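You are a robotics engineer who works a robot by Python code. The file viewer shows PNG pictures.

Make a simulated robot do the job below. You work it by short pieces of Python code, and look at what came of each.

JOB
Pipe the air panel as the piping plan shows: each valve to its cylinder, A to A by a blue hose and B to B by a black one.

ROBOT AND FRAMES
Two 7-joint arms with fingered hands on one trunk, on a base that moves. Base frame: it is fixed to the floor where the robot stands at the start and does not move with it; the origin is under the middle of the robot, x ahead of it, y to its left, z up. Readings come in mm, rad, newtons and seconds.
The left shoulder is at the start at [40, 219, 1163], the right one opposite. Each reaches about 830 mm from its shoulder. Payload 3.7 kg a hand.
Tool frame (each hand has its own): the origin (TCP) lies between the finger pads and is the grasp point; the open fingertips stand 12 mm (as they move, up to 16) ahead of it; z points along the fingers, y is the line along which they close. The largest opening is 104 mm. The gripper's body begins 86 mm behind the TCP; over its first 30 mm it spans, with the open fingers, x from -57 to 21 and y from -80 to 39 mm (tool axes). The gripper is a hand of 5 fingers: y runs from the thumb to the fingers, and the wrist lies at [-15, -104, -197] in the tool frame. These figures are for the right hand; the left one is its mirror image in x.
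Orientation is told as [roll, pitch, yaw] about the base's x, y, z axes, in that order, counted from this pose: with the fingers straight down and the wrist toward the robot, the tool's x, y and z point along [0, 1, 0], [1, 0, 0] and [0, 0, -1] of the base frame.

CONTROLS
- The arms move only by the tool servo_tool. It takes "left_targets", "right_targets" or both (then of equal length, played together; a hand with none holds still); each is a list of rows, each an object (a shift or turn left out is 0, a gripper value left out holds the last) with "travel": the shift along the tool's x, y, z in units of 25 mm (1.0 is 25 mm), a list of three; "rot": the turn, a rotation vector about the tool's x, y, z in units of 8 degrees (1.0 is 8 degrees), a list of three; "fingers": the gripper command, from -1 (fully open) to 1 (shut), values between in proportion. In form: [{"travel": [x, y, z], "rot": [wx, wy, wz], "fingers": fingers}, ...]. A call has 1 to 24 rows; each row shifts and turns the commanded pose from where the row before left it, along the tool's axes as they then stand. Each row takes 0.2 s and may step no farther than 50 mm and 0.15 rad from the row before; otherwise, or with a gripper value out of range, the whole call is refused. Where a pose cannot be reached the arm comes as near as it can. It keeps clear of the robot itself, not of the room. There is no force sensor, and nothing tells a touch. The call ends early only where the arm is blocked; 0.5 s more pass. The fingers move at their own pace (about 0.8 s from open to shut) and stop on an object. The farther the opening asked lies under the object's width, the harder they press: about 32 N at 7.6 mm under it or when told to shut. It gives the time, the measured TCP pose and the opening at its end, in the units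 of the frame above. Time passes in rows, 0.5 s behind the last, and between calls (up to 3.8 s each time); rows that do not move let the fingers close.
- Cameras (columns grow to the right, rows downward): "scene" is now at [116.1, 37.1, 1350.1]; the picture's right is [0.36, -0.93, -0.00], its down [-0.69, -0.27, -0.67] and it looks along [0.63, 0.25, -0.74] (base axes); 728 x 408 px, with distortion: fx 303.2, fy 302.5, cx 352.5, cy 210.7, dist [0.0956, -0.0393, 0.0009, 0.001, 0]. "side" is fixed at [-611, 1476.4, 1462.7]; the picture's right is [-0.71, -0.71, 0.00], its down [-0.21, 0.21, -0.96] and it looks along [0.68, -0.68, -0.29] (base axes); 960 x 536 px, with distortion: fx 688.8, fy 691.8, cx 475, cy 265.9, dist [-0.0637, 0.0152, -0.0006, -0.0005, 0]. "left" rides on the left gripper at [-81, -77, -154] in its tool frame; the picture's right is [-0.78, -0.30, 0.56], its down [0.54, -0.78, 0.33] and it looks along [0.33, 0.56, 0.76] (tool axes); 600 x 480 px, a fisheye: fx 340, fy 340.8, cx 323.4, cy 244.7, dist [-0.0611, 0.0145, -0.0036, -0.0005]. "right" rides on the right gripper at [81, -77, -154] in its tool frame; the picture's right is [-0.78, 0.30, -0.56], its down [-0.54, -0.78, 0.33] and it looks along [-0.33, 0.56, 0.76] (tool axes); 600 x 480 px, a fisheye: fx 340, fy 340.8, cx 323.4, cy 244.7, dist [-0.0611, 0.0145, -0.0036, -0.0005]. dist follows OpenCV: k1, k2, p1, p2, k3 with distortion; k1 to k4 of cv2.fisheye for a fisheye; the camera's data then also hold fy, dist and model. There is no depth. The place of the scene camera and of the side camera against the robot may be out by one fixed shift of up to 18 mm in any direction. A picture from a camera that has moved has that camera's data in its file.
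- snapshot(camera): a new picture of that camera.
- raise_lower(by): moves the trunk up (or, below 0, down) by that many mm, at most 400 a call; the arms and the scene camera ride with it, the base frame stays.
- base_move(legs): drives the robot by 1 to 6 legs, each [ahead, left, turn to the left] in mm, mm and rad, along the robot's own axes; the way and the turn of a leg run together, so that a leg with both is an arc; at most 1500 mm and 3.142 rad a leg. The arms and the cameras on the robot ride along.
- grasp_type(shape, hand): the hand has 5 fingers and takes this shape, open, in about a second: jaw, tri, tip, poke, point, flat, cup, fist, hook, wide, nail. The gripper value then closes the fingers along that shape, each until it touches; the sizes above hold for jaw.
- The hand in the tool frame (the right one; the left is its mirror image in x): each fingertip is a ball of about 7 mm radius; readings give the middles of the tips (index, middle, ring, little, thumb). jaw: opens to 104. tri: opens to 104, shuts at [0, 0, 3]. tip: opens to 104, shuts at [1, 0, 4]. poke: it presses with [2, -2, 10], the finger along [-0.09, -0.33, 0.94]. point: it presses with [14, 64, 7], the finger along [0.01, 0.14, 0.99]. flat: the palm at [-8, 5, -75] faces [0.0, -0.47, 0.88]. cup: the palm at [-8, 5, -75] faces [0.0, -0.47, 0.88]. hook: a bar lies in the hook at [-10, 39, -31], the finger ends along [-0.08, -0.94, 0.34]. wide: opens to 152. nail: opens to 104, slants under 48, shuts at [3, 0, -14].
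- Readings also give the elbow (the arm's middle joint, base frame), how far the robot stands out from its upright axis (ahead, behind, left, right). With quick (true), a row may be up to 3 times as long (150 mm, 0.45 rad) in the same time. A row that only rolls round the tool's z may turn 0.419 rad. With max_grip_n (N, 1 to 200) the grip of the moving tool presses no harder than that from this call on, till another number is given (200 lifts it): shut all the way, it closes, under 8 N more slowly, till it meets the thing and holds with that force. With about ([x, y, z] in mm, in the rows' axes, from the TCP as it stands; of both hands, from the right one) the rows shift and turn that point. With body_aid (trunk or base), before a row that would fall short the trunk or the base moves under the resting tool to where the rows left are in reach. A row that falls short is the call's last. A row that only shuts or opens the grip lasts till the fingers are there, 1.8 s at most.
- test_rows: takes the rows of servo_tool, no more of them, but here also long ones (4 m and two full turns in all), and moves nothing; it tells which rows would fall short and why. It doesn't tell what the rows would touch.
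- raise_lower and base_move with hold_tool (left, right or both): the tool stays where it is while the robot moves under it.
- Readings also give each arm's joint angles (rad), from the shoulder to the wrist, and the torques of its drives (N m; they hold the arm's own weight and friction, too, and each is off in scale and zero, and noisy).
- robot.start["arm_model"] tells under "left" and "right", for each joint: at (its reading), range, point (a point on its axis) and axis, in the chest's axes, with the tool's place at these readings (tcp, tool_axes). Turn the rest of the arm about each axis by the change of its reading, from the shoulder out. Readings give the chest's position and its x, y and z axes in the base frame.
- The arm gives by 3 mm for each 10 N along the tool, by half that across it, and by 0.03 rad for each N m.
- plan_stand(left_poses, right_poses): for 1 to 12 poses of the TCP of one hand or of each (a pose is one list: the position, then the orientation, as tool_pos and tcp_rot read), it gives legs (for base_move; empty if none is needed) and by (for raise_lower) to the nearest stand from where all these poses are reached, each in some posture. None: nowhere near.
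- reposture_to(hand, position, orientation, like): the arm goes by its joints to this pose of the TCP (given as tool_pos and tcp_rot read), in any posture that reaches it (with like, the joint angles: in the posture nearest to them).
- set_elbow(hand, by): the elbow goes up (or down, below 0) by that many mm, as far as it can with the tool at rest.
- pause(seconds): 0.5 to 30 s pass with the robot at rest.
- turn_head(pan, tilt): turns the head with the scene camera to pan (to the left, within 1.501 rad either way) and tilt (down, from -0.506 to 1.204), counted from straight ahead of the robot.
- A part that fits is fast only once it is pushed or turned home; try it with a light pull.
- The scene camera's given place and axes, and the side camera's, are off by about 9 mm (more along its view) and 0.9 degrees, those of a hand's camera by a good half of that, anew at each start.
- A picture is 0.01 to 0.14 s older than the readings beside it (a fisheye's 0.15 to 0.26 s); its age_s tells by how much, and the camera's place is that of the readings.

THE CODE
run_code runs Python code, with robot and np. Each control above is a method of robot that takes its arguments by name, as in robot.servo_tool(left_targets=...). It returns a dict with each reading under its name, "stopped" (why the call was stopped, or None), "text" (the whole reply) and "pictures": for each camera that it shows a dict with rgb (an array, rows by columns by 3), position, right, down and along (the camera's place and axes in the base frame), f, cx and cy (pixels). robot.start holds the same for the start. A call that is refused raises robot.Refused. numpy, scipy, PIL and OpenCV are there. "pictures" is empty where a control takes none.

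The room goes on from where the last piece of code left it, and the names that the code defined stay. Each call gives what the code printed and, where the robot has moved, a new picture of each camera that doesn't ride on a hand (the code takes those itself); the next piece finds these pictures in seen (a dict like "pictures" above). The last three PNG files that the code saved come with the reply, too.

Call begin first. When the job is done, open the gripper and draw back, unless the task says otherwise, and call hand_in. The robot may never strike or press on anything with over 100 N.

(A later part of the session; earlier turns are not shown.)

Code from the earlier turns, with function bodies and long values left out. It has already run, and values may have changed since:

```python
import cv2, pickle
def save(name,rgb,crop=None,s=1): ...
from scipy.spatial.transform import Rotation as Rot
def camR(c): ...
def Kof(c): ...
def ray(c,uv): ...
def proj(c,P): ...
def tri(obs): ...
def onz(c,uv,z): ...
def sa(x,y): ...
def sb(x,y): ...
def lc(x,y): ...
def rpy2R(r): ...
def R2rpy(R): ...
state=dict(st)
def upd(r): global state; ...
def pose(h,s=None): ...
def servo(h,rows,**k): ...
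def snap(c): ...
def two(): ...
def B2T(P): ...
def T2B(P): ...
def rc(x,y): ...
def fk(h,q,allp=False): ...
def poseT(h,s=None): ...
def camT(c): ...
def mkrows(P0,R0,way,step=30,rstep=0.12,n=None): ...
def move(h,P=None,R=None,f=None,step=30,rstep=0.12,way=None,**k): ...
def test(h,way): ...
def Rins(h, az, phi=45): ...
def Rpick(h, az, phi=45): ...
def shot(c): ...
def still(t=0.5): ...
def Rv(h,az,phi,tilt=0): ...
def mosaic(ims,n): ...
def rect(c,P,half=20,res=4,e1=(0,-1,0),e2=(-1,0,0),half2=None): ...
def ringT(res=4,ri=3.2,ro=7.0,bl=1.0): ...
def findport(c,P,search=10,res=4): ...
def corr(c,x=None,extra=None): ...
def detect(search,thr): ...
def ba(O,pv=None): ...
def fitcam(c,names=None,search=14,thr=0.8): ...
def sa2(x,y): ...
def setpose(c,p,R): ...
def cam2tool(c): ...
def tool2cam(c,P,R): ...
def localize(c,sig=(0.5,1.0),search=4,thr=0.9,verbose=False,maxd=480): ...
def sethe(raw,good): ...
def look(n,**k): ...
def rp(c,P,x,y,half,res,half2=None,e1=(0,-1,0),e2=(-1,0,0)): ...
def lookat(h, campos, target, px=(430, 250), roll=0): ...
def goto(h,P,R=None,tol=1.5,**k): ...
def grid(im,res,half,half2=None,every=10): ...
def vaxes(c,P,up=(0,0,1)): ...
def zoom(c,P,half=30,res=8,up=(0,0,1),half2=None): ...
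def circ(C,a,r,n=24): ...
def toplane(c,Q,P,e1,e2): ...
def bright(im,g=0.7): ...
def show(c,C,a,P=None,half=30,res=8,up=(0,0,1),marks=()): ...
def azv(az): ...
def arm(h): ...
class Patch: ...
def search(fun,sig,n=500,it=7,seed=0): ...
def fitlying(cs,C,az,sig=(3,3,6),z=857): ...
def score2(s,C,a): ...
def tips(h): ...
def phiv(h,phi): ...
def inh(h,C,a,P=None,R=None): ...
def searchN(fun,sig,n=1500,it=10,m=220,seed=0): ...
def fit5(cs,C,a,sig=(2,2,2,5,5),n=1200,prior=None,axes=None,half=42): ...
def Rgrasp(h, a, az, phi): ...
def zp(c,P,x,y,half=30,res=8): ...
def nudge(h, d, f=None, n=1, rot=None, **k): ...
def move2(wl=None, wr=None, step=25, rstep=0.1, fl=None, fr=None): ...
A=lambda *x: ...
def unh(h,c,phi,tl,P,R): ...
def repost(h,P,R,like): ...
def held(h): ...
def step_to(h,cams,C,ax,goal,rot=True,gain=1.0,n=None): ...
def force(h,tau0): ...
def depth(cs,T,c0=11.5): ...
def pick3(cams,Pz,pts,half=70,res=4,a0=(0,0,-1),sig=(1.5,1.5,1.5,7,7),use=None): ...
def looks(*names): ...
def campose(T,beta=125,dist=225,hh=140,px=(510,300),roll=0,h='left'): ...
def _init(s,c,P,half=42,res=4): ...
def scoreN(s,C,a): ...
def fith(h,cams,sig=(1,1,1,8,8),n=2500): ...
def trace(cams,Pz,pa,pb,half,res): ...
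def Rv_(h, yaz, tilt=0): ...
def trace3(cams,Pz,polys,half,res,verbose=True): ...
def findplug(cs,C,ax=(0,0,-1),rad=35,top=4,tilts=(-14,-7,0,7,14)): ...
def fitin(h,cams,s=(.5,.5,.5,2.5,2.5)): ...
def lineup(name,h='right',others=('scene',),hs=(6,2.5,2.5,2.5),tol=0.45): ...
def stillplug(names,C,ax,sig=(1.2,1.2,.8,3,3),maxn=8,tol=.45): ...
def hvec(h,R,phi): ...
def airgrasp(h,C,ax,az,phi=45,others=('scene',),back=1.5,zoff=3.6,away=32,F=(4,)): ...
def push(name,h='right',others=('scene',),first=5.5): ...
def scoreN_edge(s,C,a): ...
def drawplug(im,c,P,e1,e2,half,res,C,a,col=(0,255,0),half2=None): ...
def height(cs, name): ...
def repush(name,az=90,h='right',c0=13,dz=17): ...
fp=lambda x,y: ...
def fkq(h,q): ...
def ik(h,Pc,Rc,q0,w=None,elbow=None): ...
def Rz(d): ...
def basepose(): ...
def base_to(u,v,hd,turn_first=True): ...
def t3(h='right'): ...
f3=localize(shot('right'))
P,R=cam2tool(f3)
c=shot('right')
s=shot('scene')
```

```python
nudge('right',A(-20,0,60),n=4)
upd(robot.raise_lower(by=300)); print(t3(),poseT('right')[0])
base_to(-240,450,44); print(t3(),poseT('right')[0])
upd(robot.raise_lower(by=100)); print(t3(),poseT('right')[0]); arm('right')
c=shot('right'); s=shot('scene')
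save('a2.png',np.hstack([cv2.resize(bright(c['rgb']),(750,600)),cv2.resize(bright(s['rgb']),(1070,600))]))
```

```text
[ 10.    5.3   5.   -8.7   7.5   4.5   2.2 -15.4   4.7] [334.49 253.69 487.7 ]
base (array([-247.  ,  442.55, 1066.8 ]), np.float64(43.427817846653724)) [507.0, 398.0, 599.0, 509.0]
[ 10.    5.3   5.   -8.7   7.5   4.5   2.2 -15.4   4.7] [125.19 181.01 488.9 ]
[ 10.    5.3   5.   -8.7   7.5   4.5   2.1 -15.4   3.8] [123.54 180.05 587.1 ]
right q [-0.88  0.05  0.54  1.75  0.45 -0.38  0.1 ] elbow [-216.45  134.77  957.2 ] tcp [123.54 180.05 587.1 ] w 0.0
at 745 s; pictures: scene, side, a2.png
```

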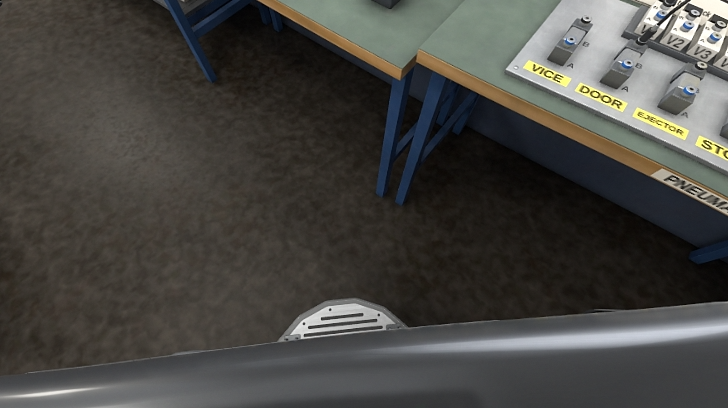

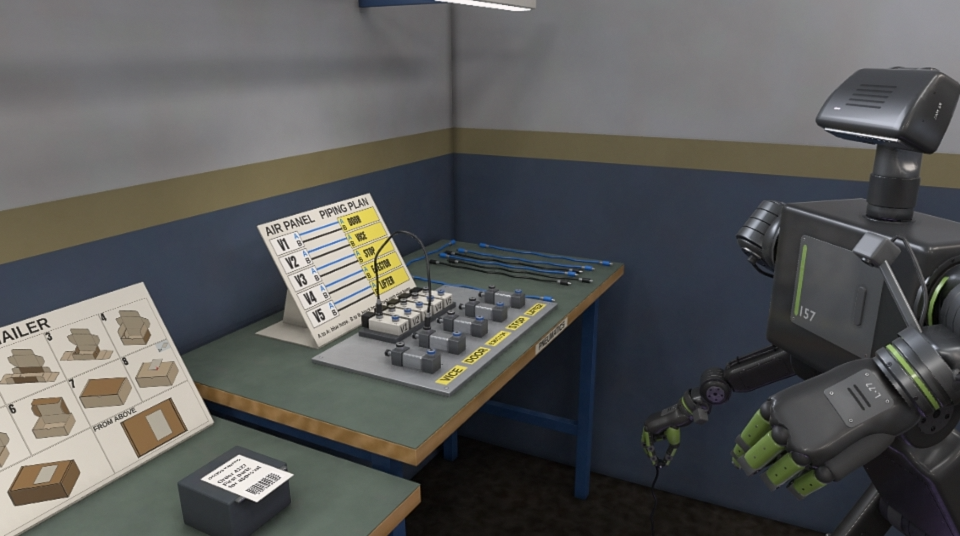

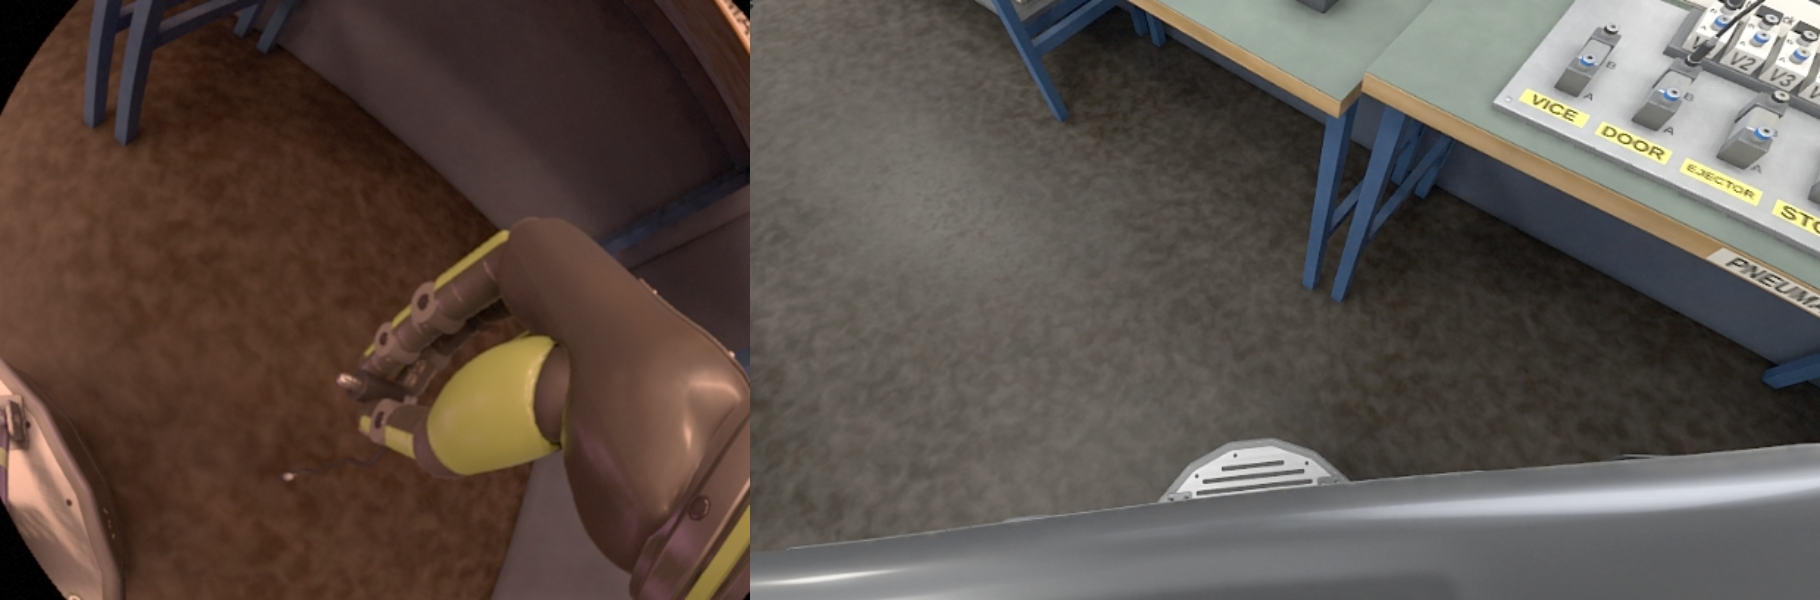

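```python
base_to(-247,300,0); print(t3(),poseT('right')[0])
P,R=poseT('right'); print(R)
way=[(A(0,-100,720),Rins('right',35,25)),(A(180,0,950),Rins('right',30,65)),(A(250,50,1150),Rins('right',30,90))]
print(test('right',way))
```

```text
base (array([-249.5,  301. , 1167.4]), np.float64(-0.9554452362097251)) [507.0, 342.0, 599.0, 509.0]
[ 10.    5.3   5.   -8.7   7.5   4.5   1.  -14.6   3.9] [-167.15 -146.22  588.6 ]
[[ 0.64  0.77  0.01]
 [ 0.77 -0.64  0.01]
 [ 0.01  0.   -1.  ]]
every row is in reach
right fingertips at the last pose, as now bent (base frame): [[233.0, 122.0, 1159.0], [234.0, 121.0, 1140.0], [178.0, 76.0, 1124.0], [174.0, 74.0, 1112.0], [217.0, 135.0, 1150.0]]
at 751 s; pictures: scene, side
```

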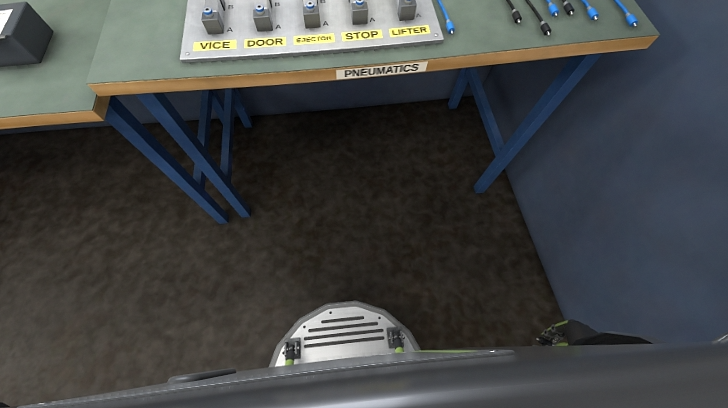

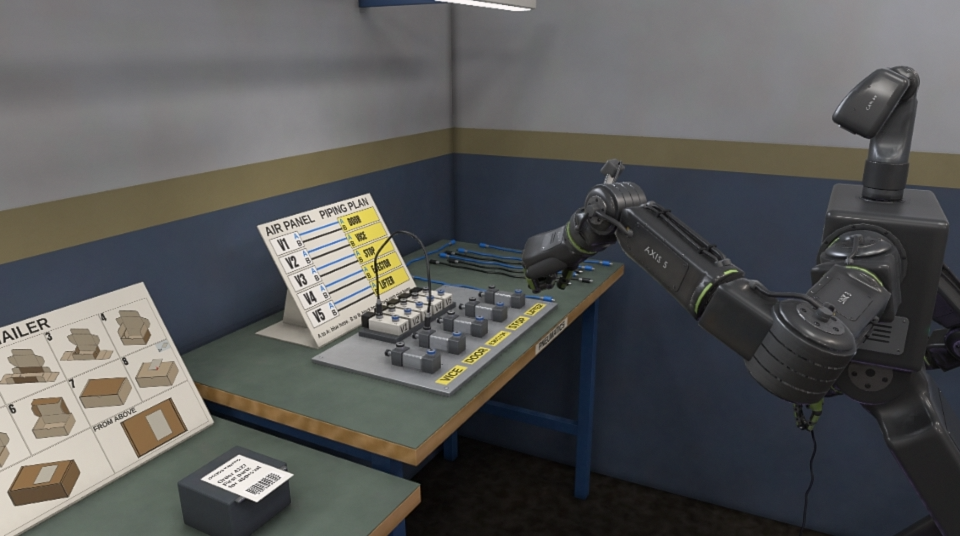

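```python
move('right',way=way,step=25,rstep=.08); print(t3()); arm('right')
upd(robot.turn_head(pan=0,tilt=.75)); still(1)
c=shot('right'); s=shot('scene')
save('a3.png',np.hstack([cv2.resize(bright(c['rgb']),(750,600)),cv2.resize(bright(s['rgb']),(1070,600))]))
```

```text
miss right [ 0.03 -2.82  1.8 ] 0.2
[ 10.    5.3   5.   -8.7   7.5   4.5   1.  -14.6   3.9]
right q [ 0.27  0.22  0.06  2.46  0.01 -1.18  1.76] elbow [-109.39   10.23  877.3 ] tcp [ 249.97   52.82 1148.2 ] w 0.0
at 765 s; pictures: scene, side, a3.png
```

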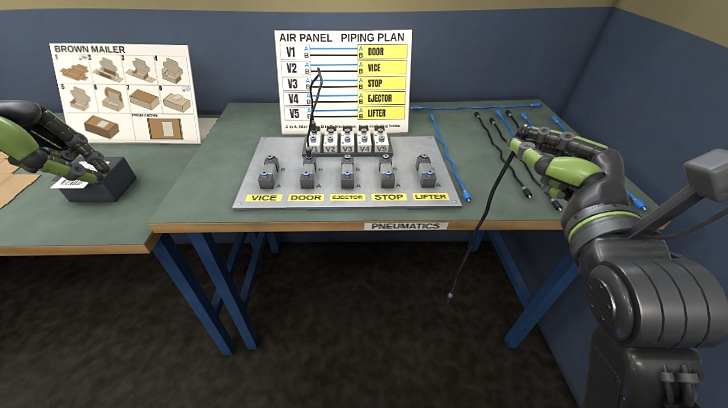

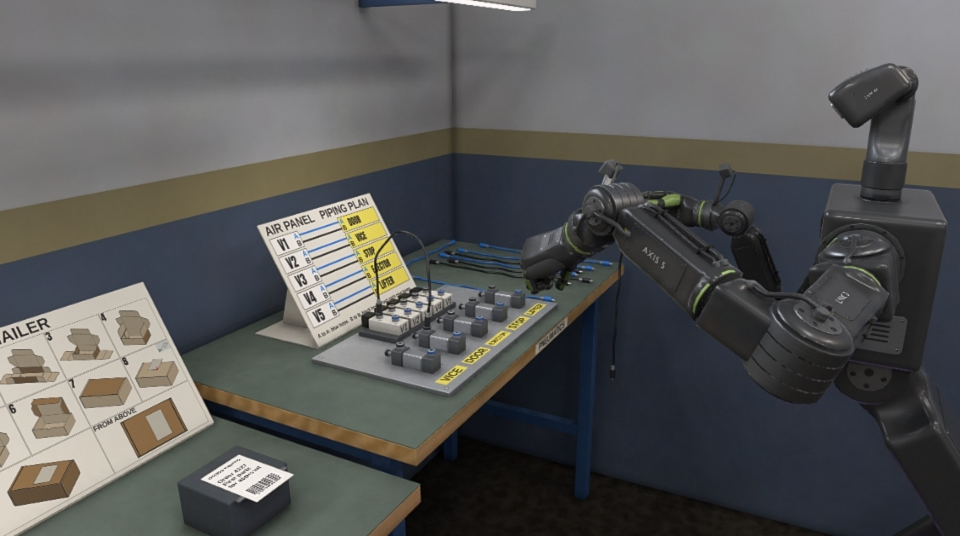

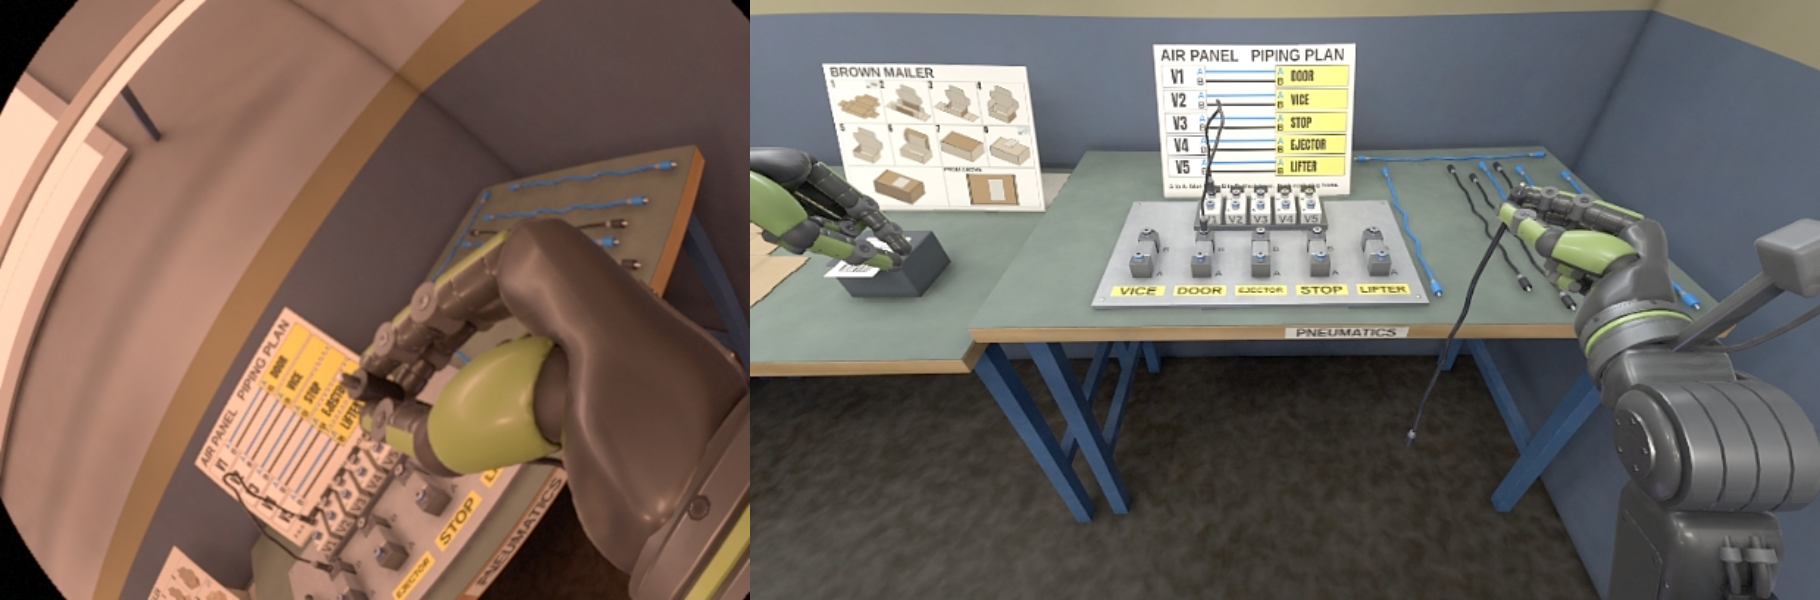

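```python
move('right',A(270,30,1430),Rins('right',30,90),step=20); print(t3()); arm('right'); arm('left')
print(poseT('left')[1])
# bring the left hand a little in and up so that it clears the neighbouring table's things
P,R=poseT('left'); move('left',A(200,600,1250),R)
base_to(130,200,0); print(t3()); arm('right'); arm('left')
s=looks('scene')[0]; print(s.get('nports')); save('a4.png',bright(s['rgb']),s=2)
```

```text
[  9.3   5.3   5.8  -8.9   6.5   4.9   1.  -14.6   3.9]
right q [ 1.37  0.3  -0.02  2.    0.19 -1.79  1.69] elbow [  89.57  -14.52 1128.7 ] tcp [ 272.52   28.78 1430.3 ] w 0.0
left q [ 1.34  1.45 -0.96  1.95  1.65 -1.08  0.91] elbow [-141.64  829.25 1167.8 ] tcp [ 228.32  604.87 1120.4 ] w 6.1
[[-0.13  0.99  0.1 ]
 [ 0.81  0.16 -0.57]
 [-0.57  0.   -0.82]]
base (array([ 127.75,  199.99, 1168.2 ]), np.float64(-0.6201599637618629)) [543.0, 339.0, 589.0, 373.0]
[  9.3   5.3   5.8  -8.9   6.5   4.9   1.  -14.6   3.9]
right q [ 1.37  0.3  -0.02  2.    0.19 -1.79  1.69] elbow [ 465.8  -118.88 1130.1 ] tcp [ 647.71  -70.76 1429.2 ] w 0.0
left q [ 1.63  1.27 -0.79  1.81  1.7  -1.52  0.99] elbow [ 277.38  712.64 1187.5 ] tcp [ 572.92  500.67 1249.8 ] w 6.1
18
at 775 s; pictures: scene, side, a4.png
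```

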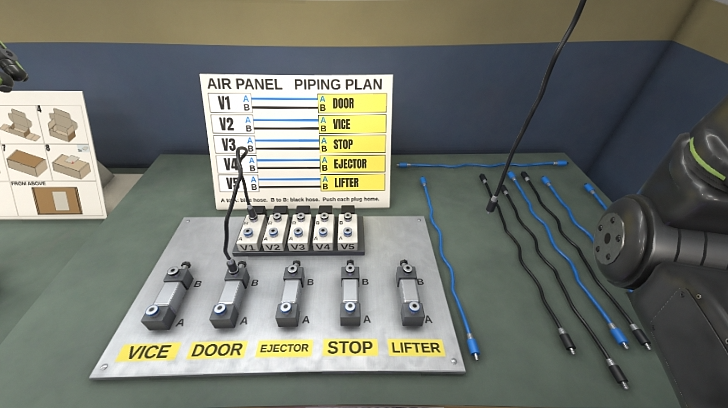

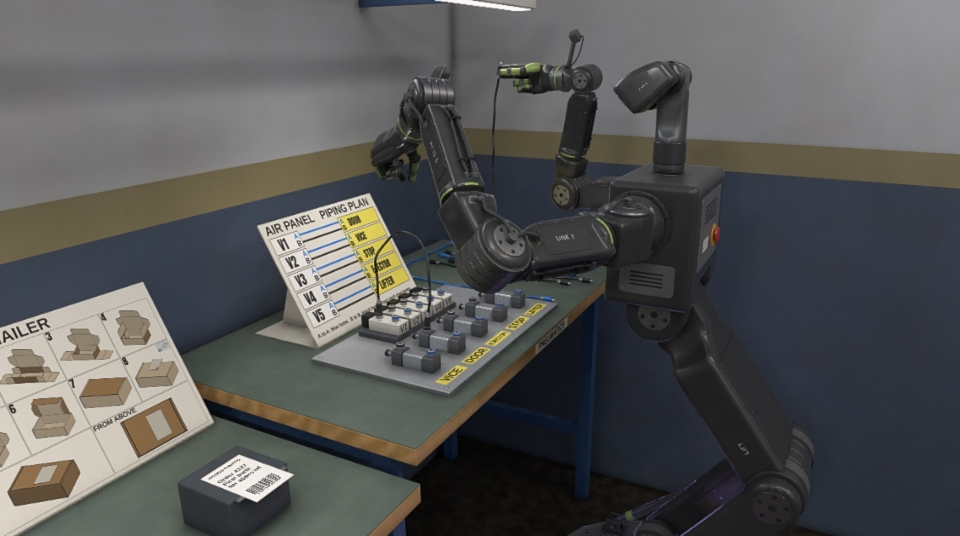

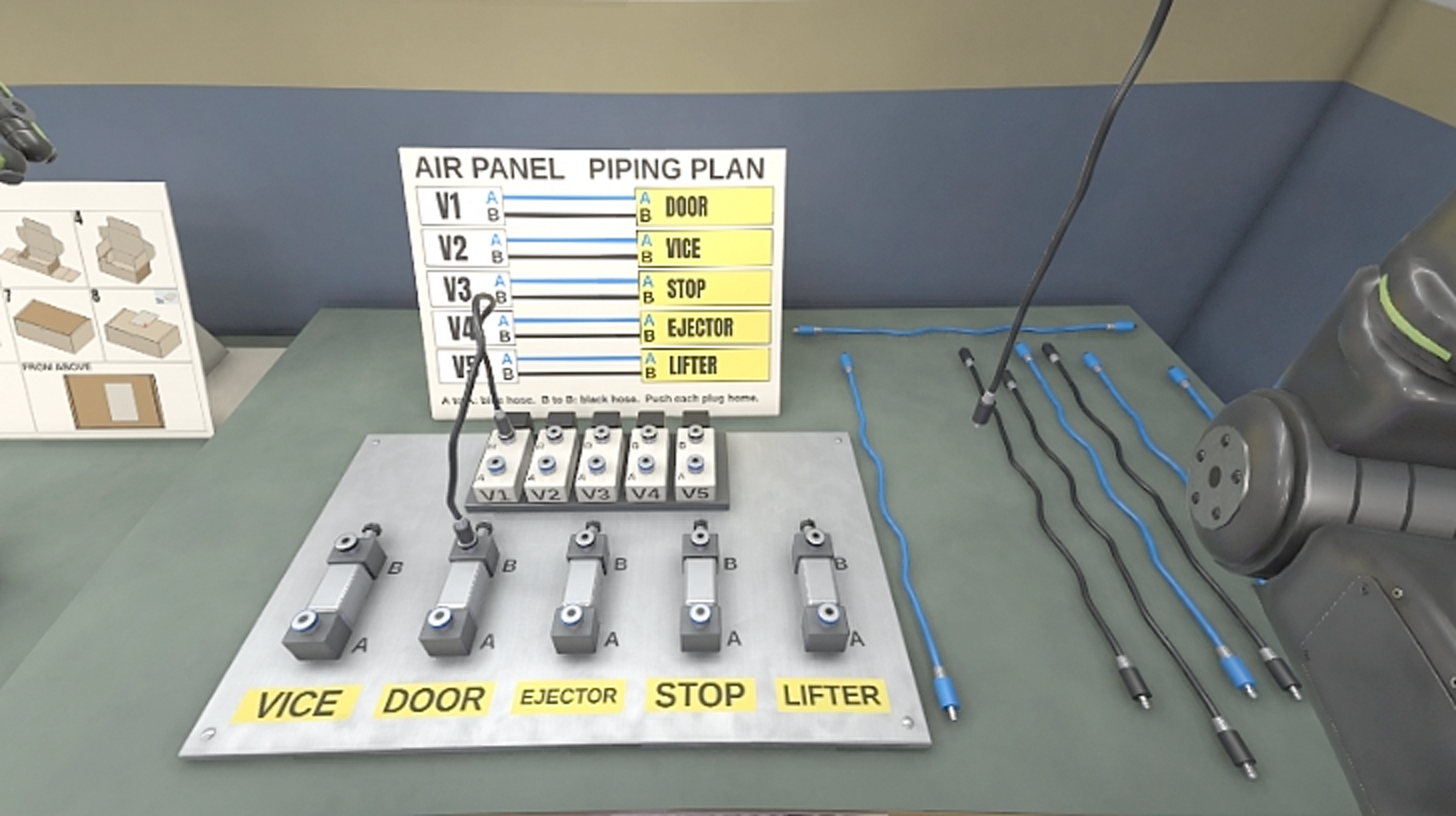

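```python
for z in (975,990,1005): print(onz(s,(492,204),z))
from scipy.spatial.transform import Slerp
def slerp(R0,R1,t): return Slerp([0,1],Rot.from_matrix([R0,R1]))(t).as_matrix()
Rf=Rv_('right',80,15); Rm=Rins('right',70,70)
print(Rf)
way=[(A(880,-95,1370),Rins('right',30,90)),(A(860,-95,1300),Rins('right',30,90)),(A(700,-95,1190),Rins('right',50,85)),(A(580,-95,1060),Rm),(A(510,-95,930),slerp(Rm,Rf,.7)),(A(480,-95,865),Rf)]
print(test('right',way))
```

```text
[695.57 -82.58 975.  ]
[678.78 -72.29 990.  ]
[ 661.99  -61.99 1005.  ]
[[-0.98  0.17 -0.04]
 [ 0.17  0.95 -0.25]
 [ 0.   -0.26 -0.97]]
every row is in reach
right fingertips at the last pose, as now bent (base frame): [[478.0, 52.0, 859.0], [495.0, 56.0, 859.0], [510.0, 66.0, 930.0], [522.0, 68.0, 934.0], [488.0, 34.0, 866.0]]
at 776 s; pictures: scene, side
```

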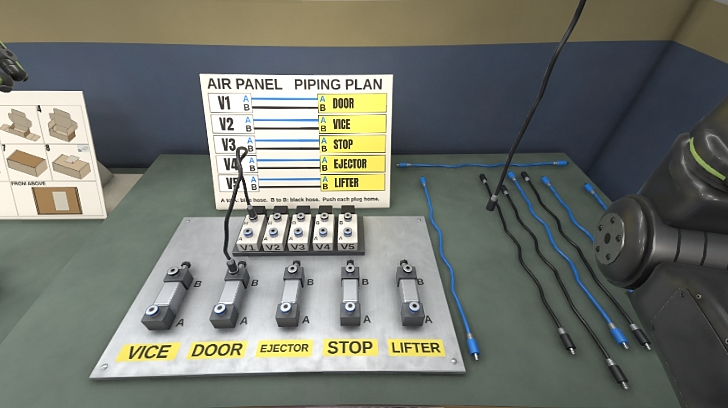

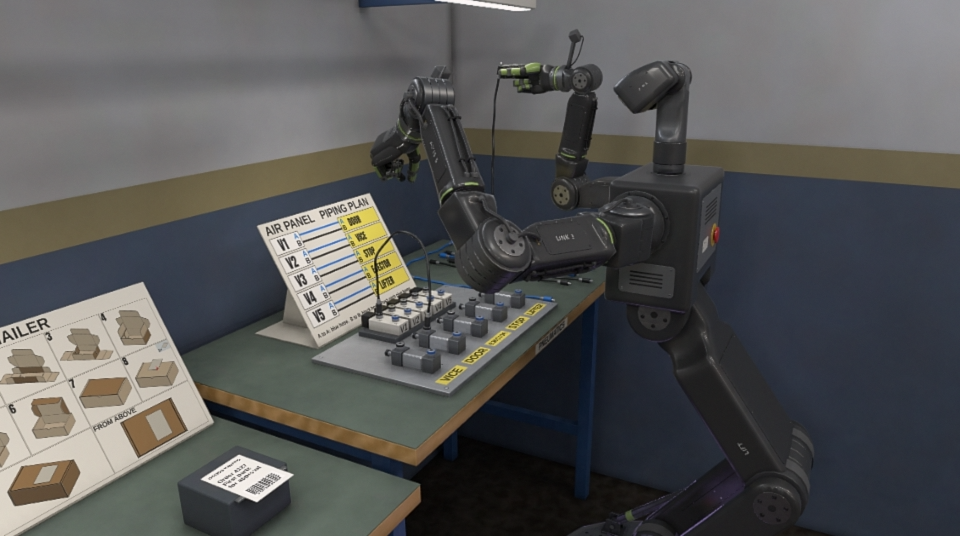

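```python
move('right',way=way[:1],step=15,rstep=.06); still(1.5)
move('right',way=way[1:3],step=15,rstep=.06); arm('right'); print(t3())
s=looks('scene')[0]; save('a5.png',bright(s['rgb']),s=2)
```

```text
right q [ 0.58  0.51  0.2   1.99  0.78 -1.11  1.43] elbow [ 326.79 -181.58  952.9 ] tcp [ 701.86  -95.79 1190.2 ] w 0.0
[  9.3   5.3   5.8  -8.4   5.9   4.5   1.  -14.6   3.9]
at 786 s; pictures: scene, side, a5.png
```

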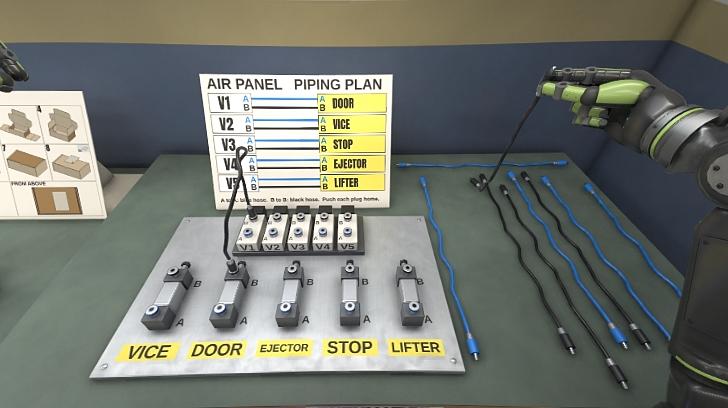

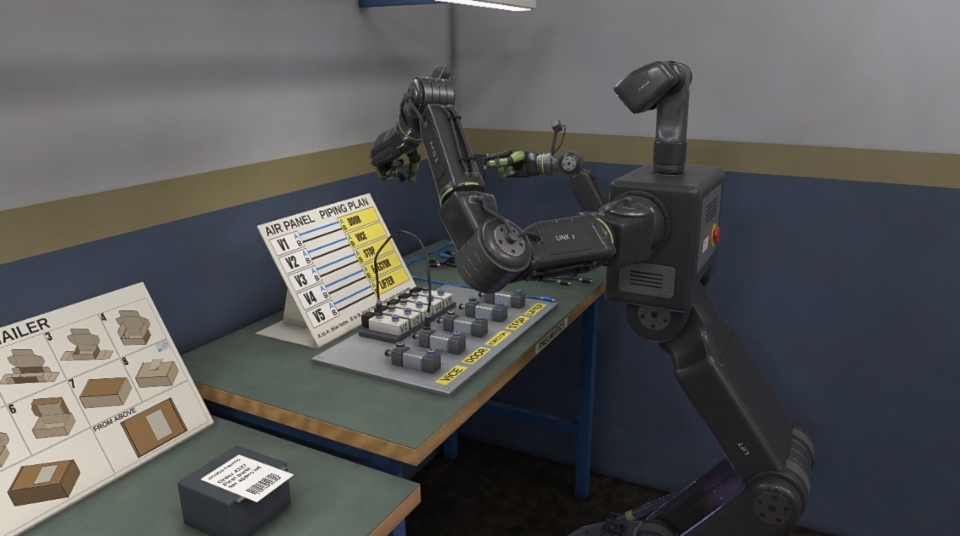

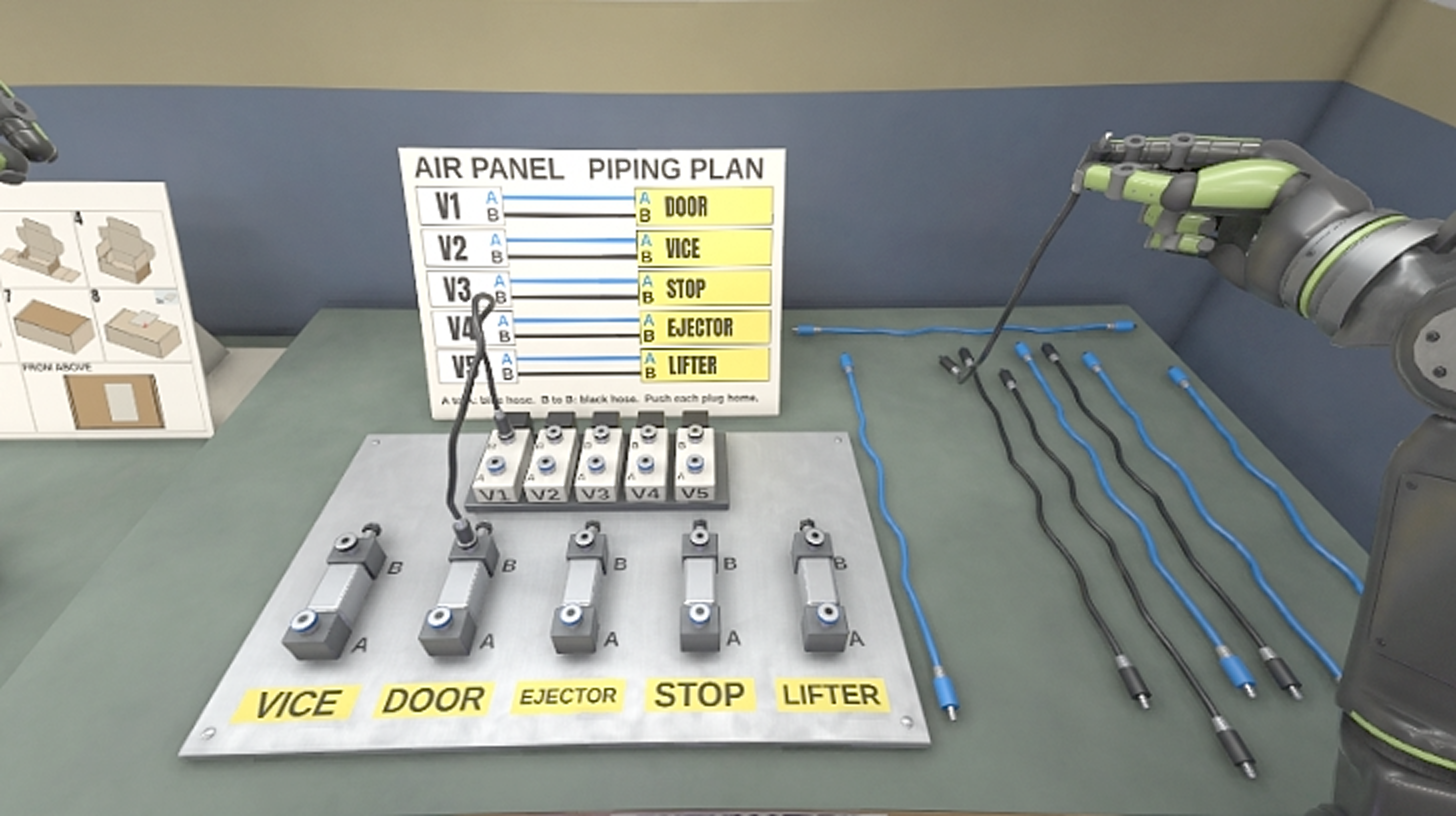

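```python
move('right',A(600,-80,1060),slerp(Rm,Rf,.3),step=15,rstep=.07); arm('right'); print(t3())
move('right',A(520,-80,940),slerp(Rm,Rf,.8),step=15,rstep=.07); arm('right'); print(t3())
s=looks('scene')[0]; save('a6.png',bright(s['rgb']),s=2)
```

```text
right q [ 0.45  0.79  0.17  1.78  1.62 -1.4   0.31] elbow [ 276.99 -253.15  981.9 ] tcp [ 598.75  -82.46 1059.8 ] w 0.0
[  9.3   5.3   5.8  -8.4   5.9   4.5   1.  -14.6   3.9]
right q [ 0.48  0.87 -0.14  1.87  1.54 -1.7  -0.49] elbow [ 273.14 -263.68  994.9 ] tcp [522.12 -79.   940.7 ] w 0.0
[  9.3   5.3   5.8  -8.4   5.9   4.5   1.  -14.6   3.9]
at 796 s; pictures: scene, side, a6.png
```

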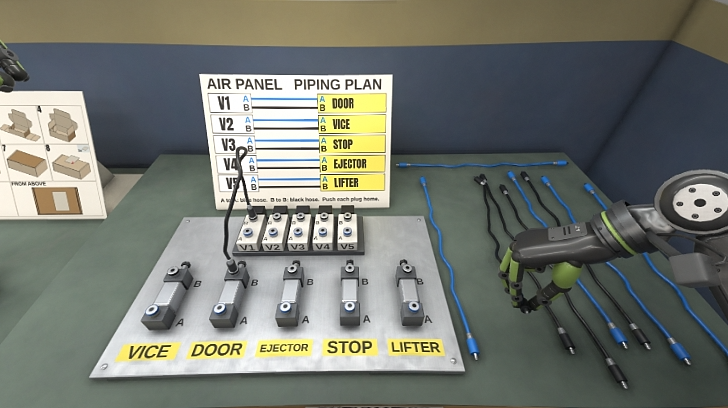

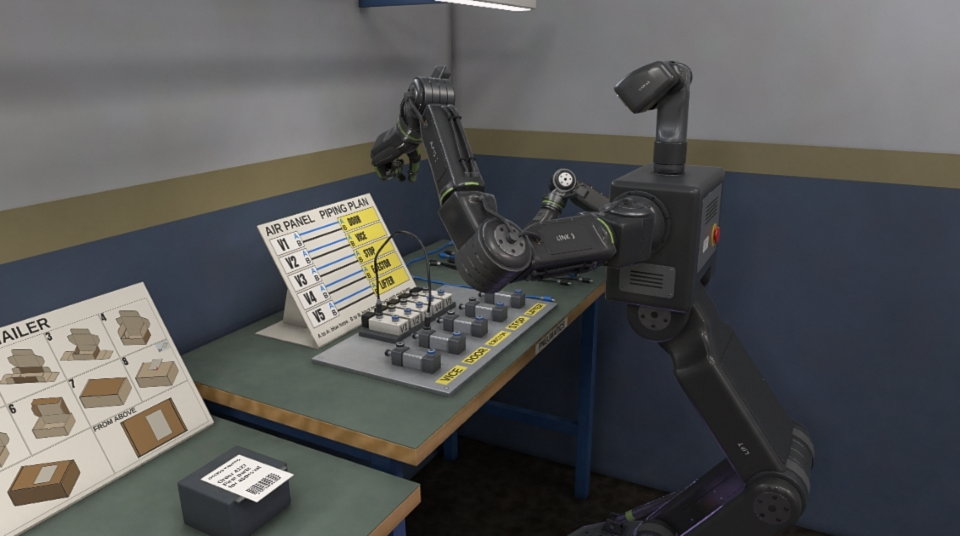

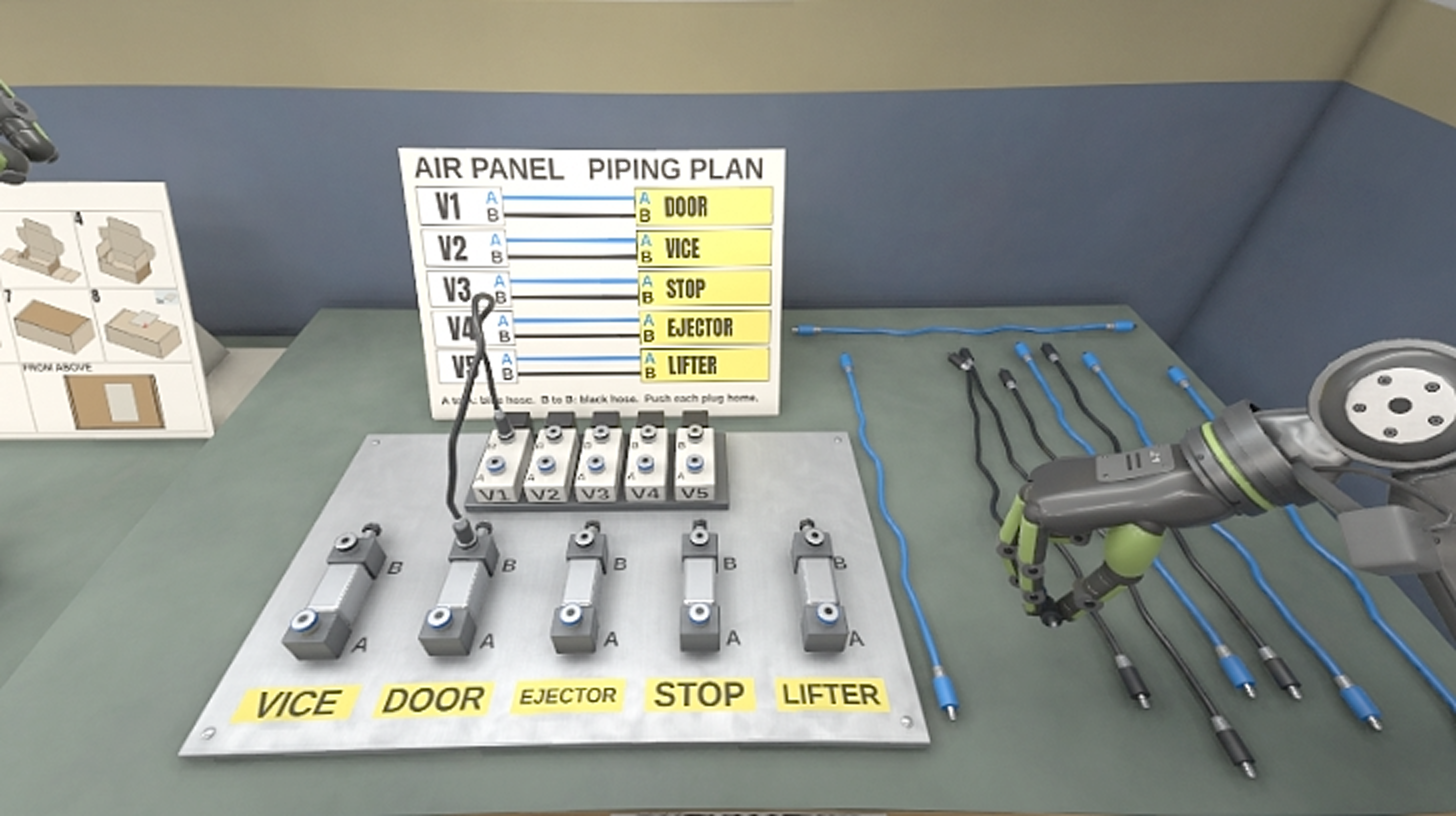

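```python
Rf=Rv_('right',85,8)
goto('right',A(478,-85,885),Rf,step=12,rstep=.07); goto('right',A(475,-85,865),Rf,step=8); arm('right')
servo('right',[{'fingers':.75},{}, {'fingers':.5},{}]); nudge('right',A(0,0,70),n=4)
s=looks('scene')[0]; c=shot('right'); save('a7.png',np.hstack([cv2.resize(bright(c['rgb']),(750,600)),cv2.resize(bright(s['rgb']),(1070,600))]))
```

```text
right q [ 0.23  0.93 -0.17  2.01  1.46 -1.62 -0.94] elbow [ 224.71 -273.66  988.2 ] tcp [475.2  -85.05 864.9 ] w 0.0
at 804 s; pictures: scene, side, a7.png
```

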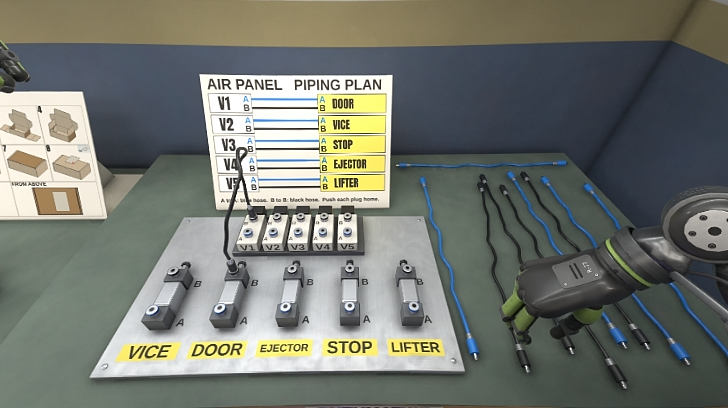

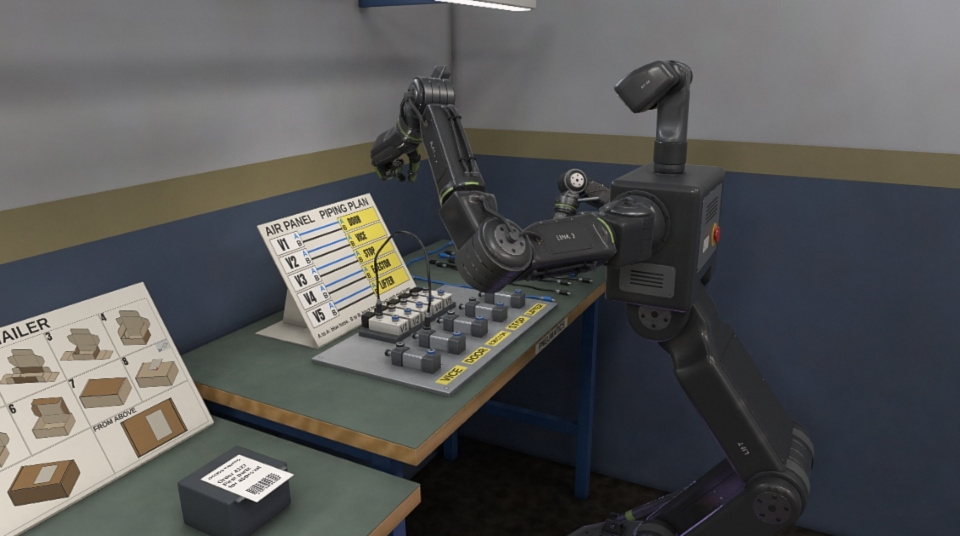

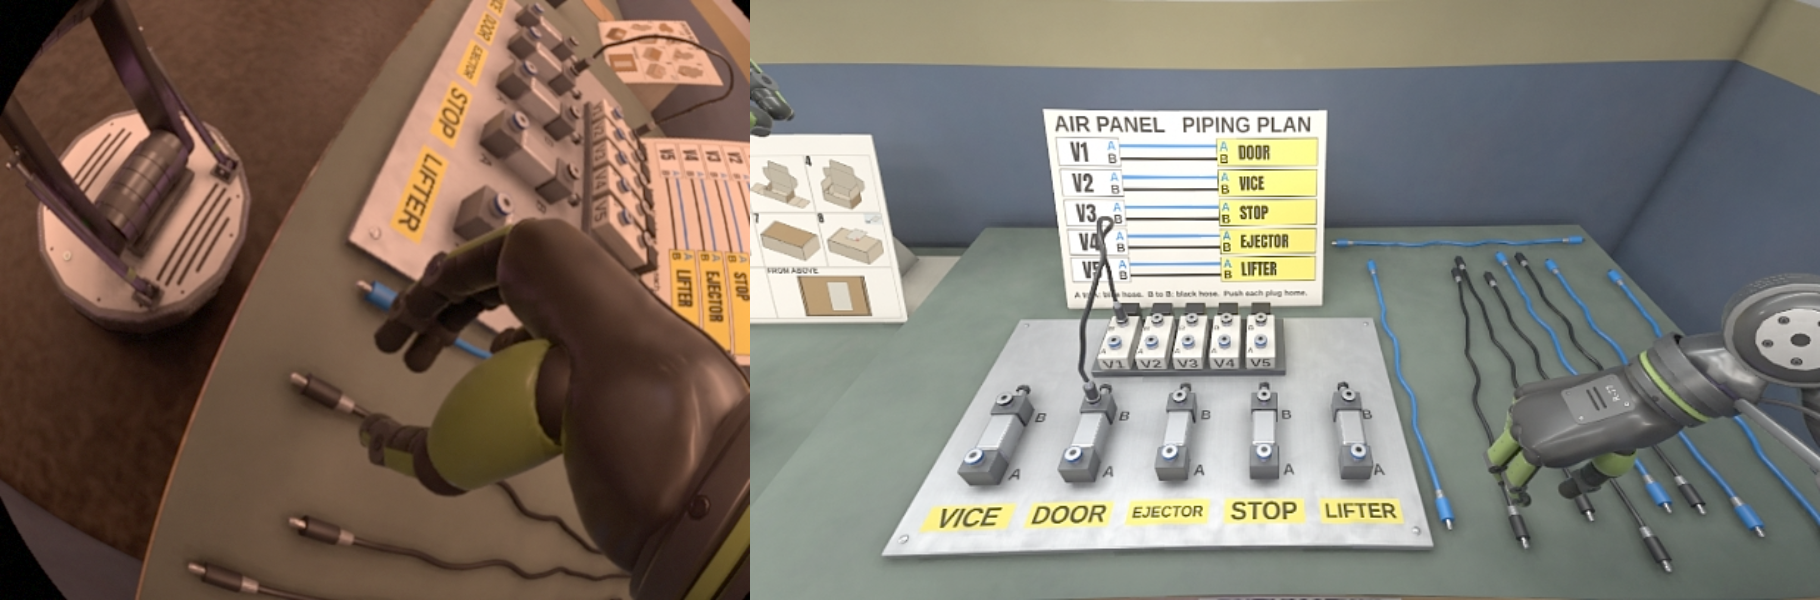

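```python
for f in (.5,.6,.7,.8,.9):
    servo('right',[{'fingers':f},{}]); print(f,t3(),state['right_grip_width'])
```

```text
0.5 [  8.4  19.9   4.   -9.4  19.5   4.2  -0.5 -20.9   3.1] 26.2
0.6 [  9.4  17.3   3.6  -8.7  16.8   3.9   0.2 -18.5   2.5] 18.0
0.7 [  8.8  13.7   3.6  -8.6  15.    4.5   0.  -13.5   2.8] 14.9
0.8 [ 9.  11.4  3.9 -8.9 11.6  3.3  0.6 -9.2  2.2] 9.2
0.9 [ 8.7 10.1  4.  -8.5 10.7  4.2  0.2 -9.7  3.5] 5.2
at 808 s; pictures: scene, side
```

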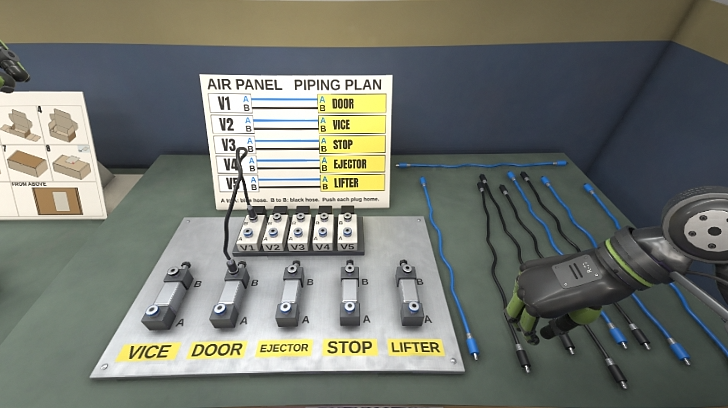

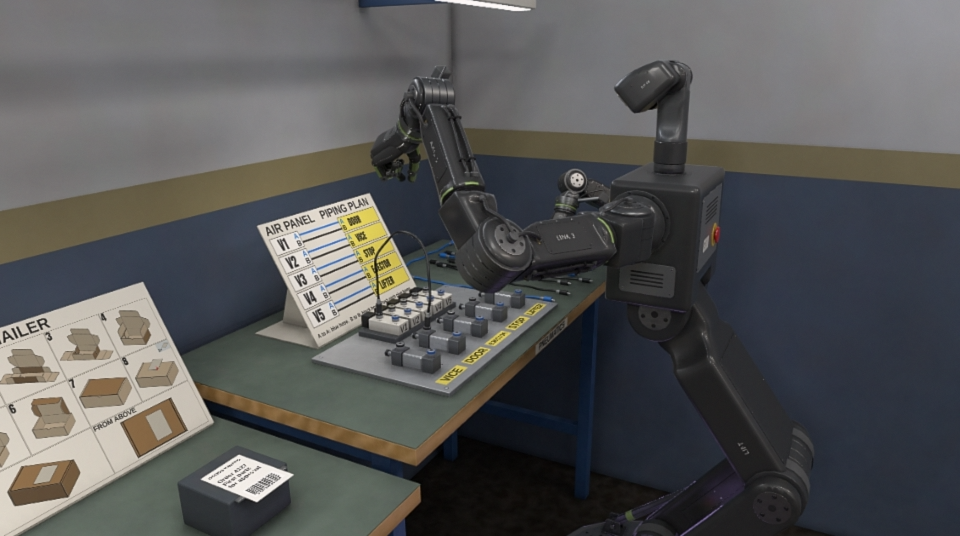

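```python
servo('right',[{'fingers':.5},{}])
goto('right',A(485,-25,900),Rv_('right',90,0)); cams=looks('right','scene'); arm('right'); print([c['nports'] for c in cams])
C,az,f=fitlying(cams,A(485,-14.5),180,z=856.2); print(C,az,f)
C5,a5,f5=fit5(cams,C,azv(az),(1,1,1,3,3)); print(C5,a5,f5)
def top(c,C,az,half=40,res=7):
    e1,e2=A(0,-1,0),A(-1,0,0); im=bright(rect(c,C,half,res,e1,e2)); drawplug(im,c,C,e1,e2,half,res,np.array(C,float),azv(az)); return im
save('a8.png',np.hstack([top(c,C,az) for c in cams]))
```

```text
right q [ 0.4   0.85 -0.27  2.01  1.57 -1.63 -0.88] elbow [ 259.22 -257.23  982.4 ] tcp [484.41 -26.17 900.5 ] w 26.0
[1, 18]
[485.01 -14.8  856.2 ] 179.23310452054113 178.9425600845947
[485.12 -14.36 856.47] [-1.   -0.02  0.01] [111, 106]
at 812 s; pictures: scene, side, a8.png
```

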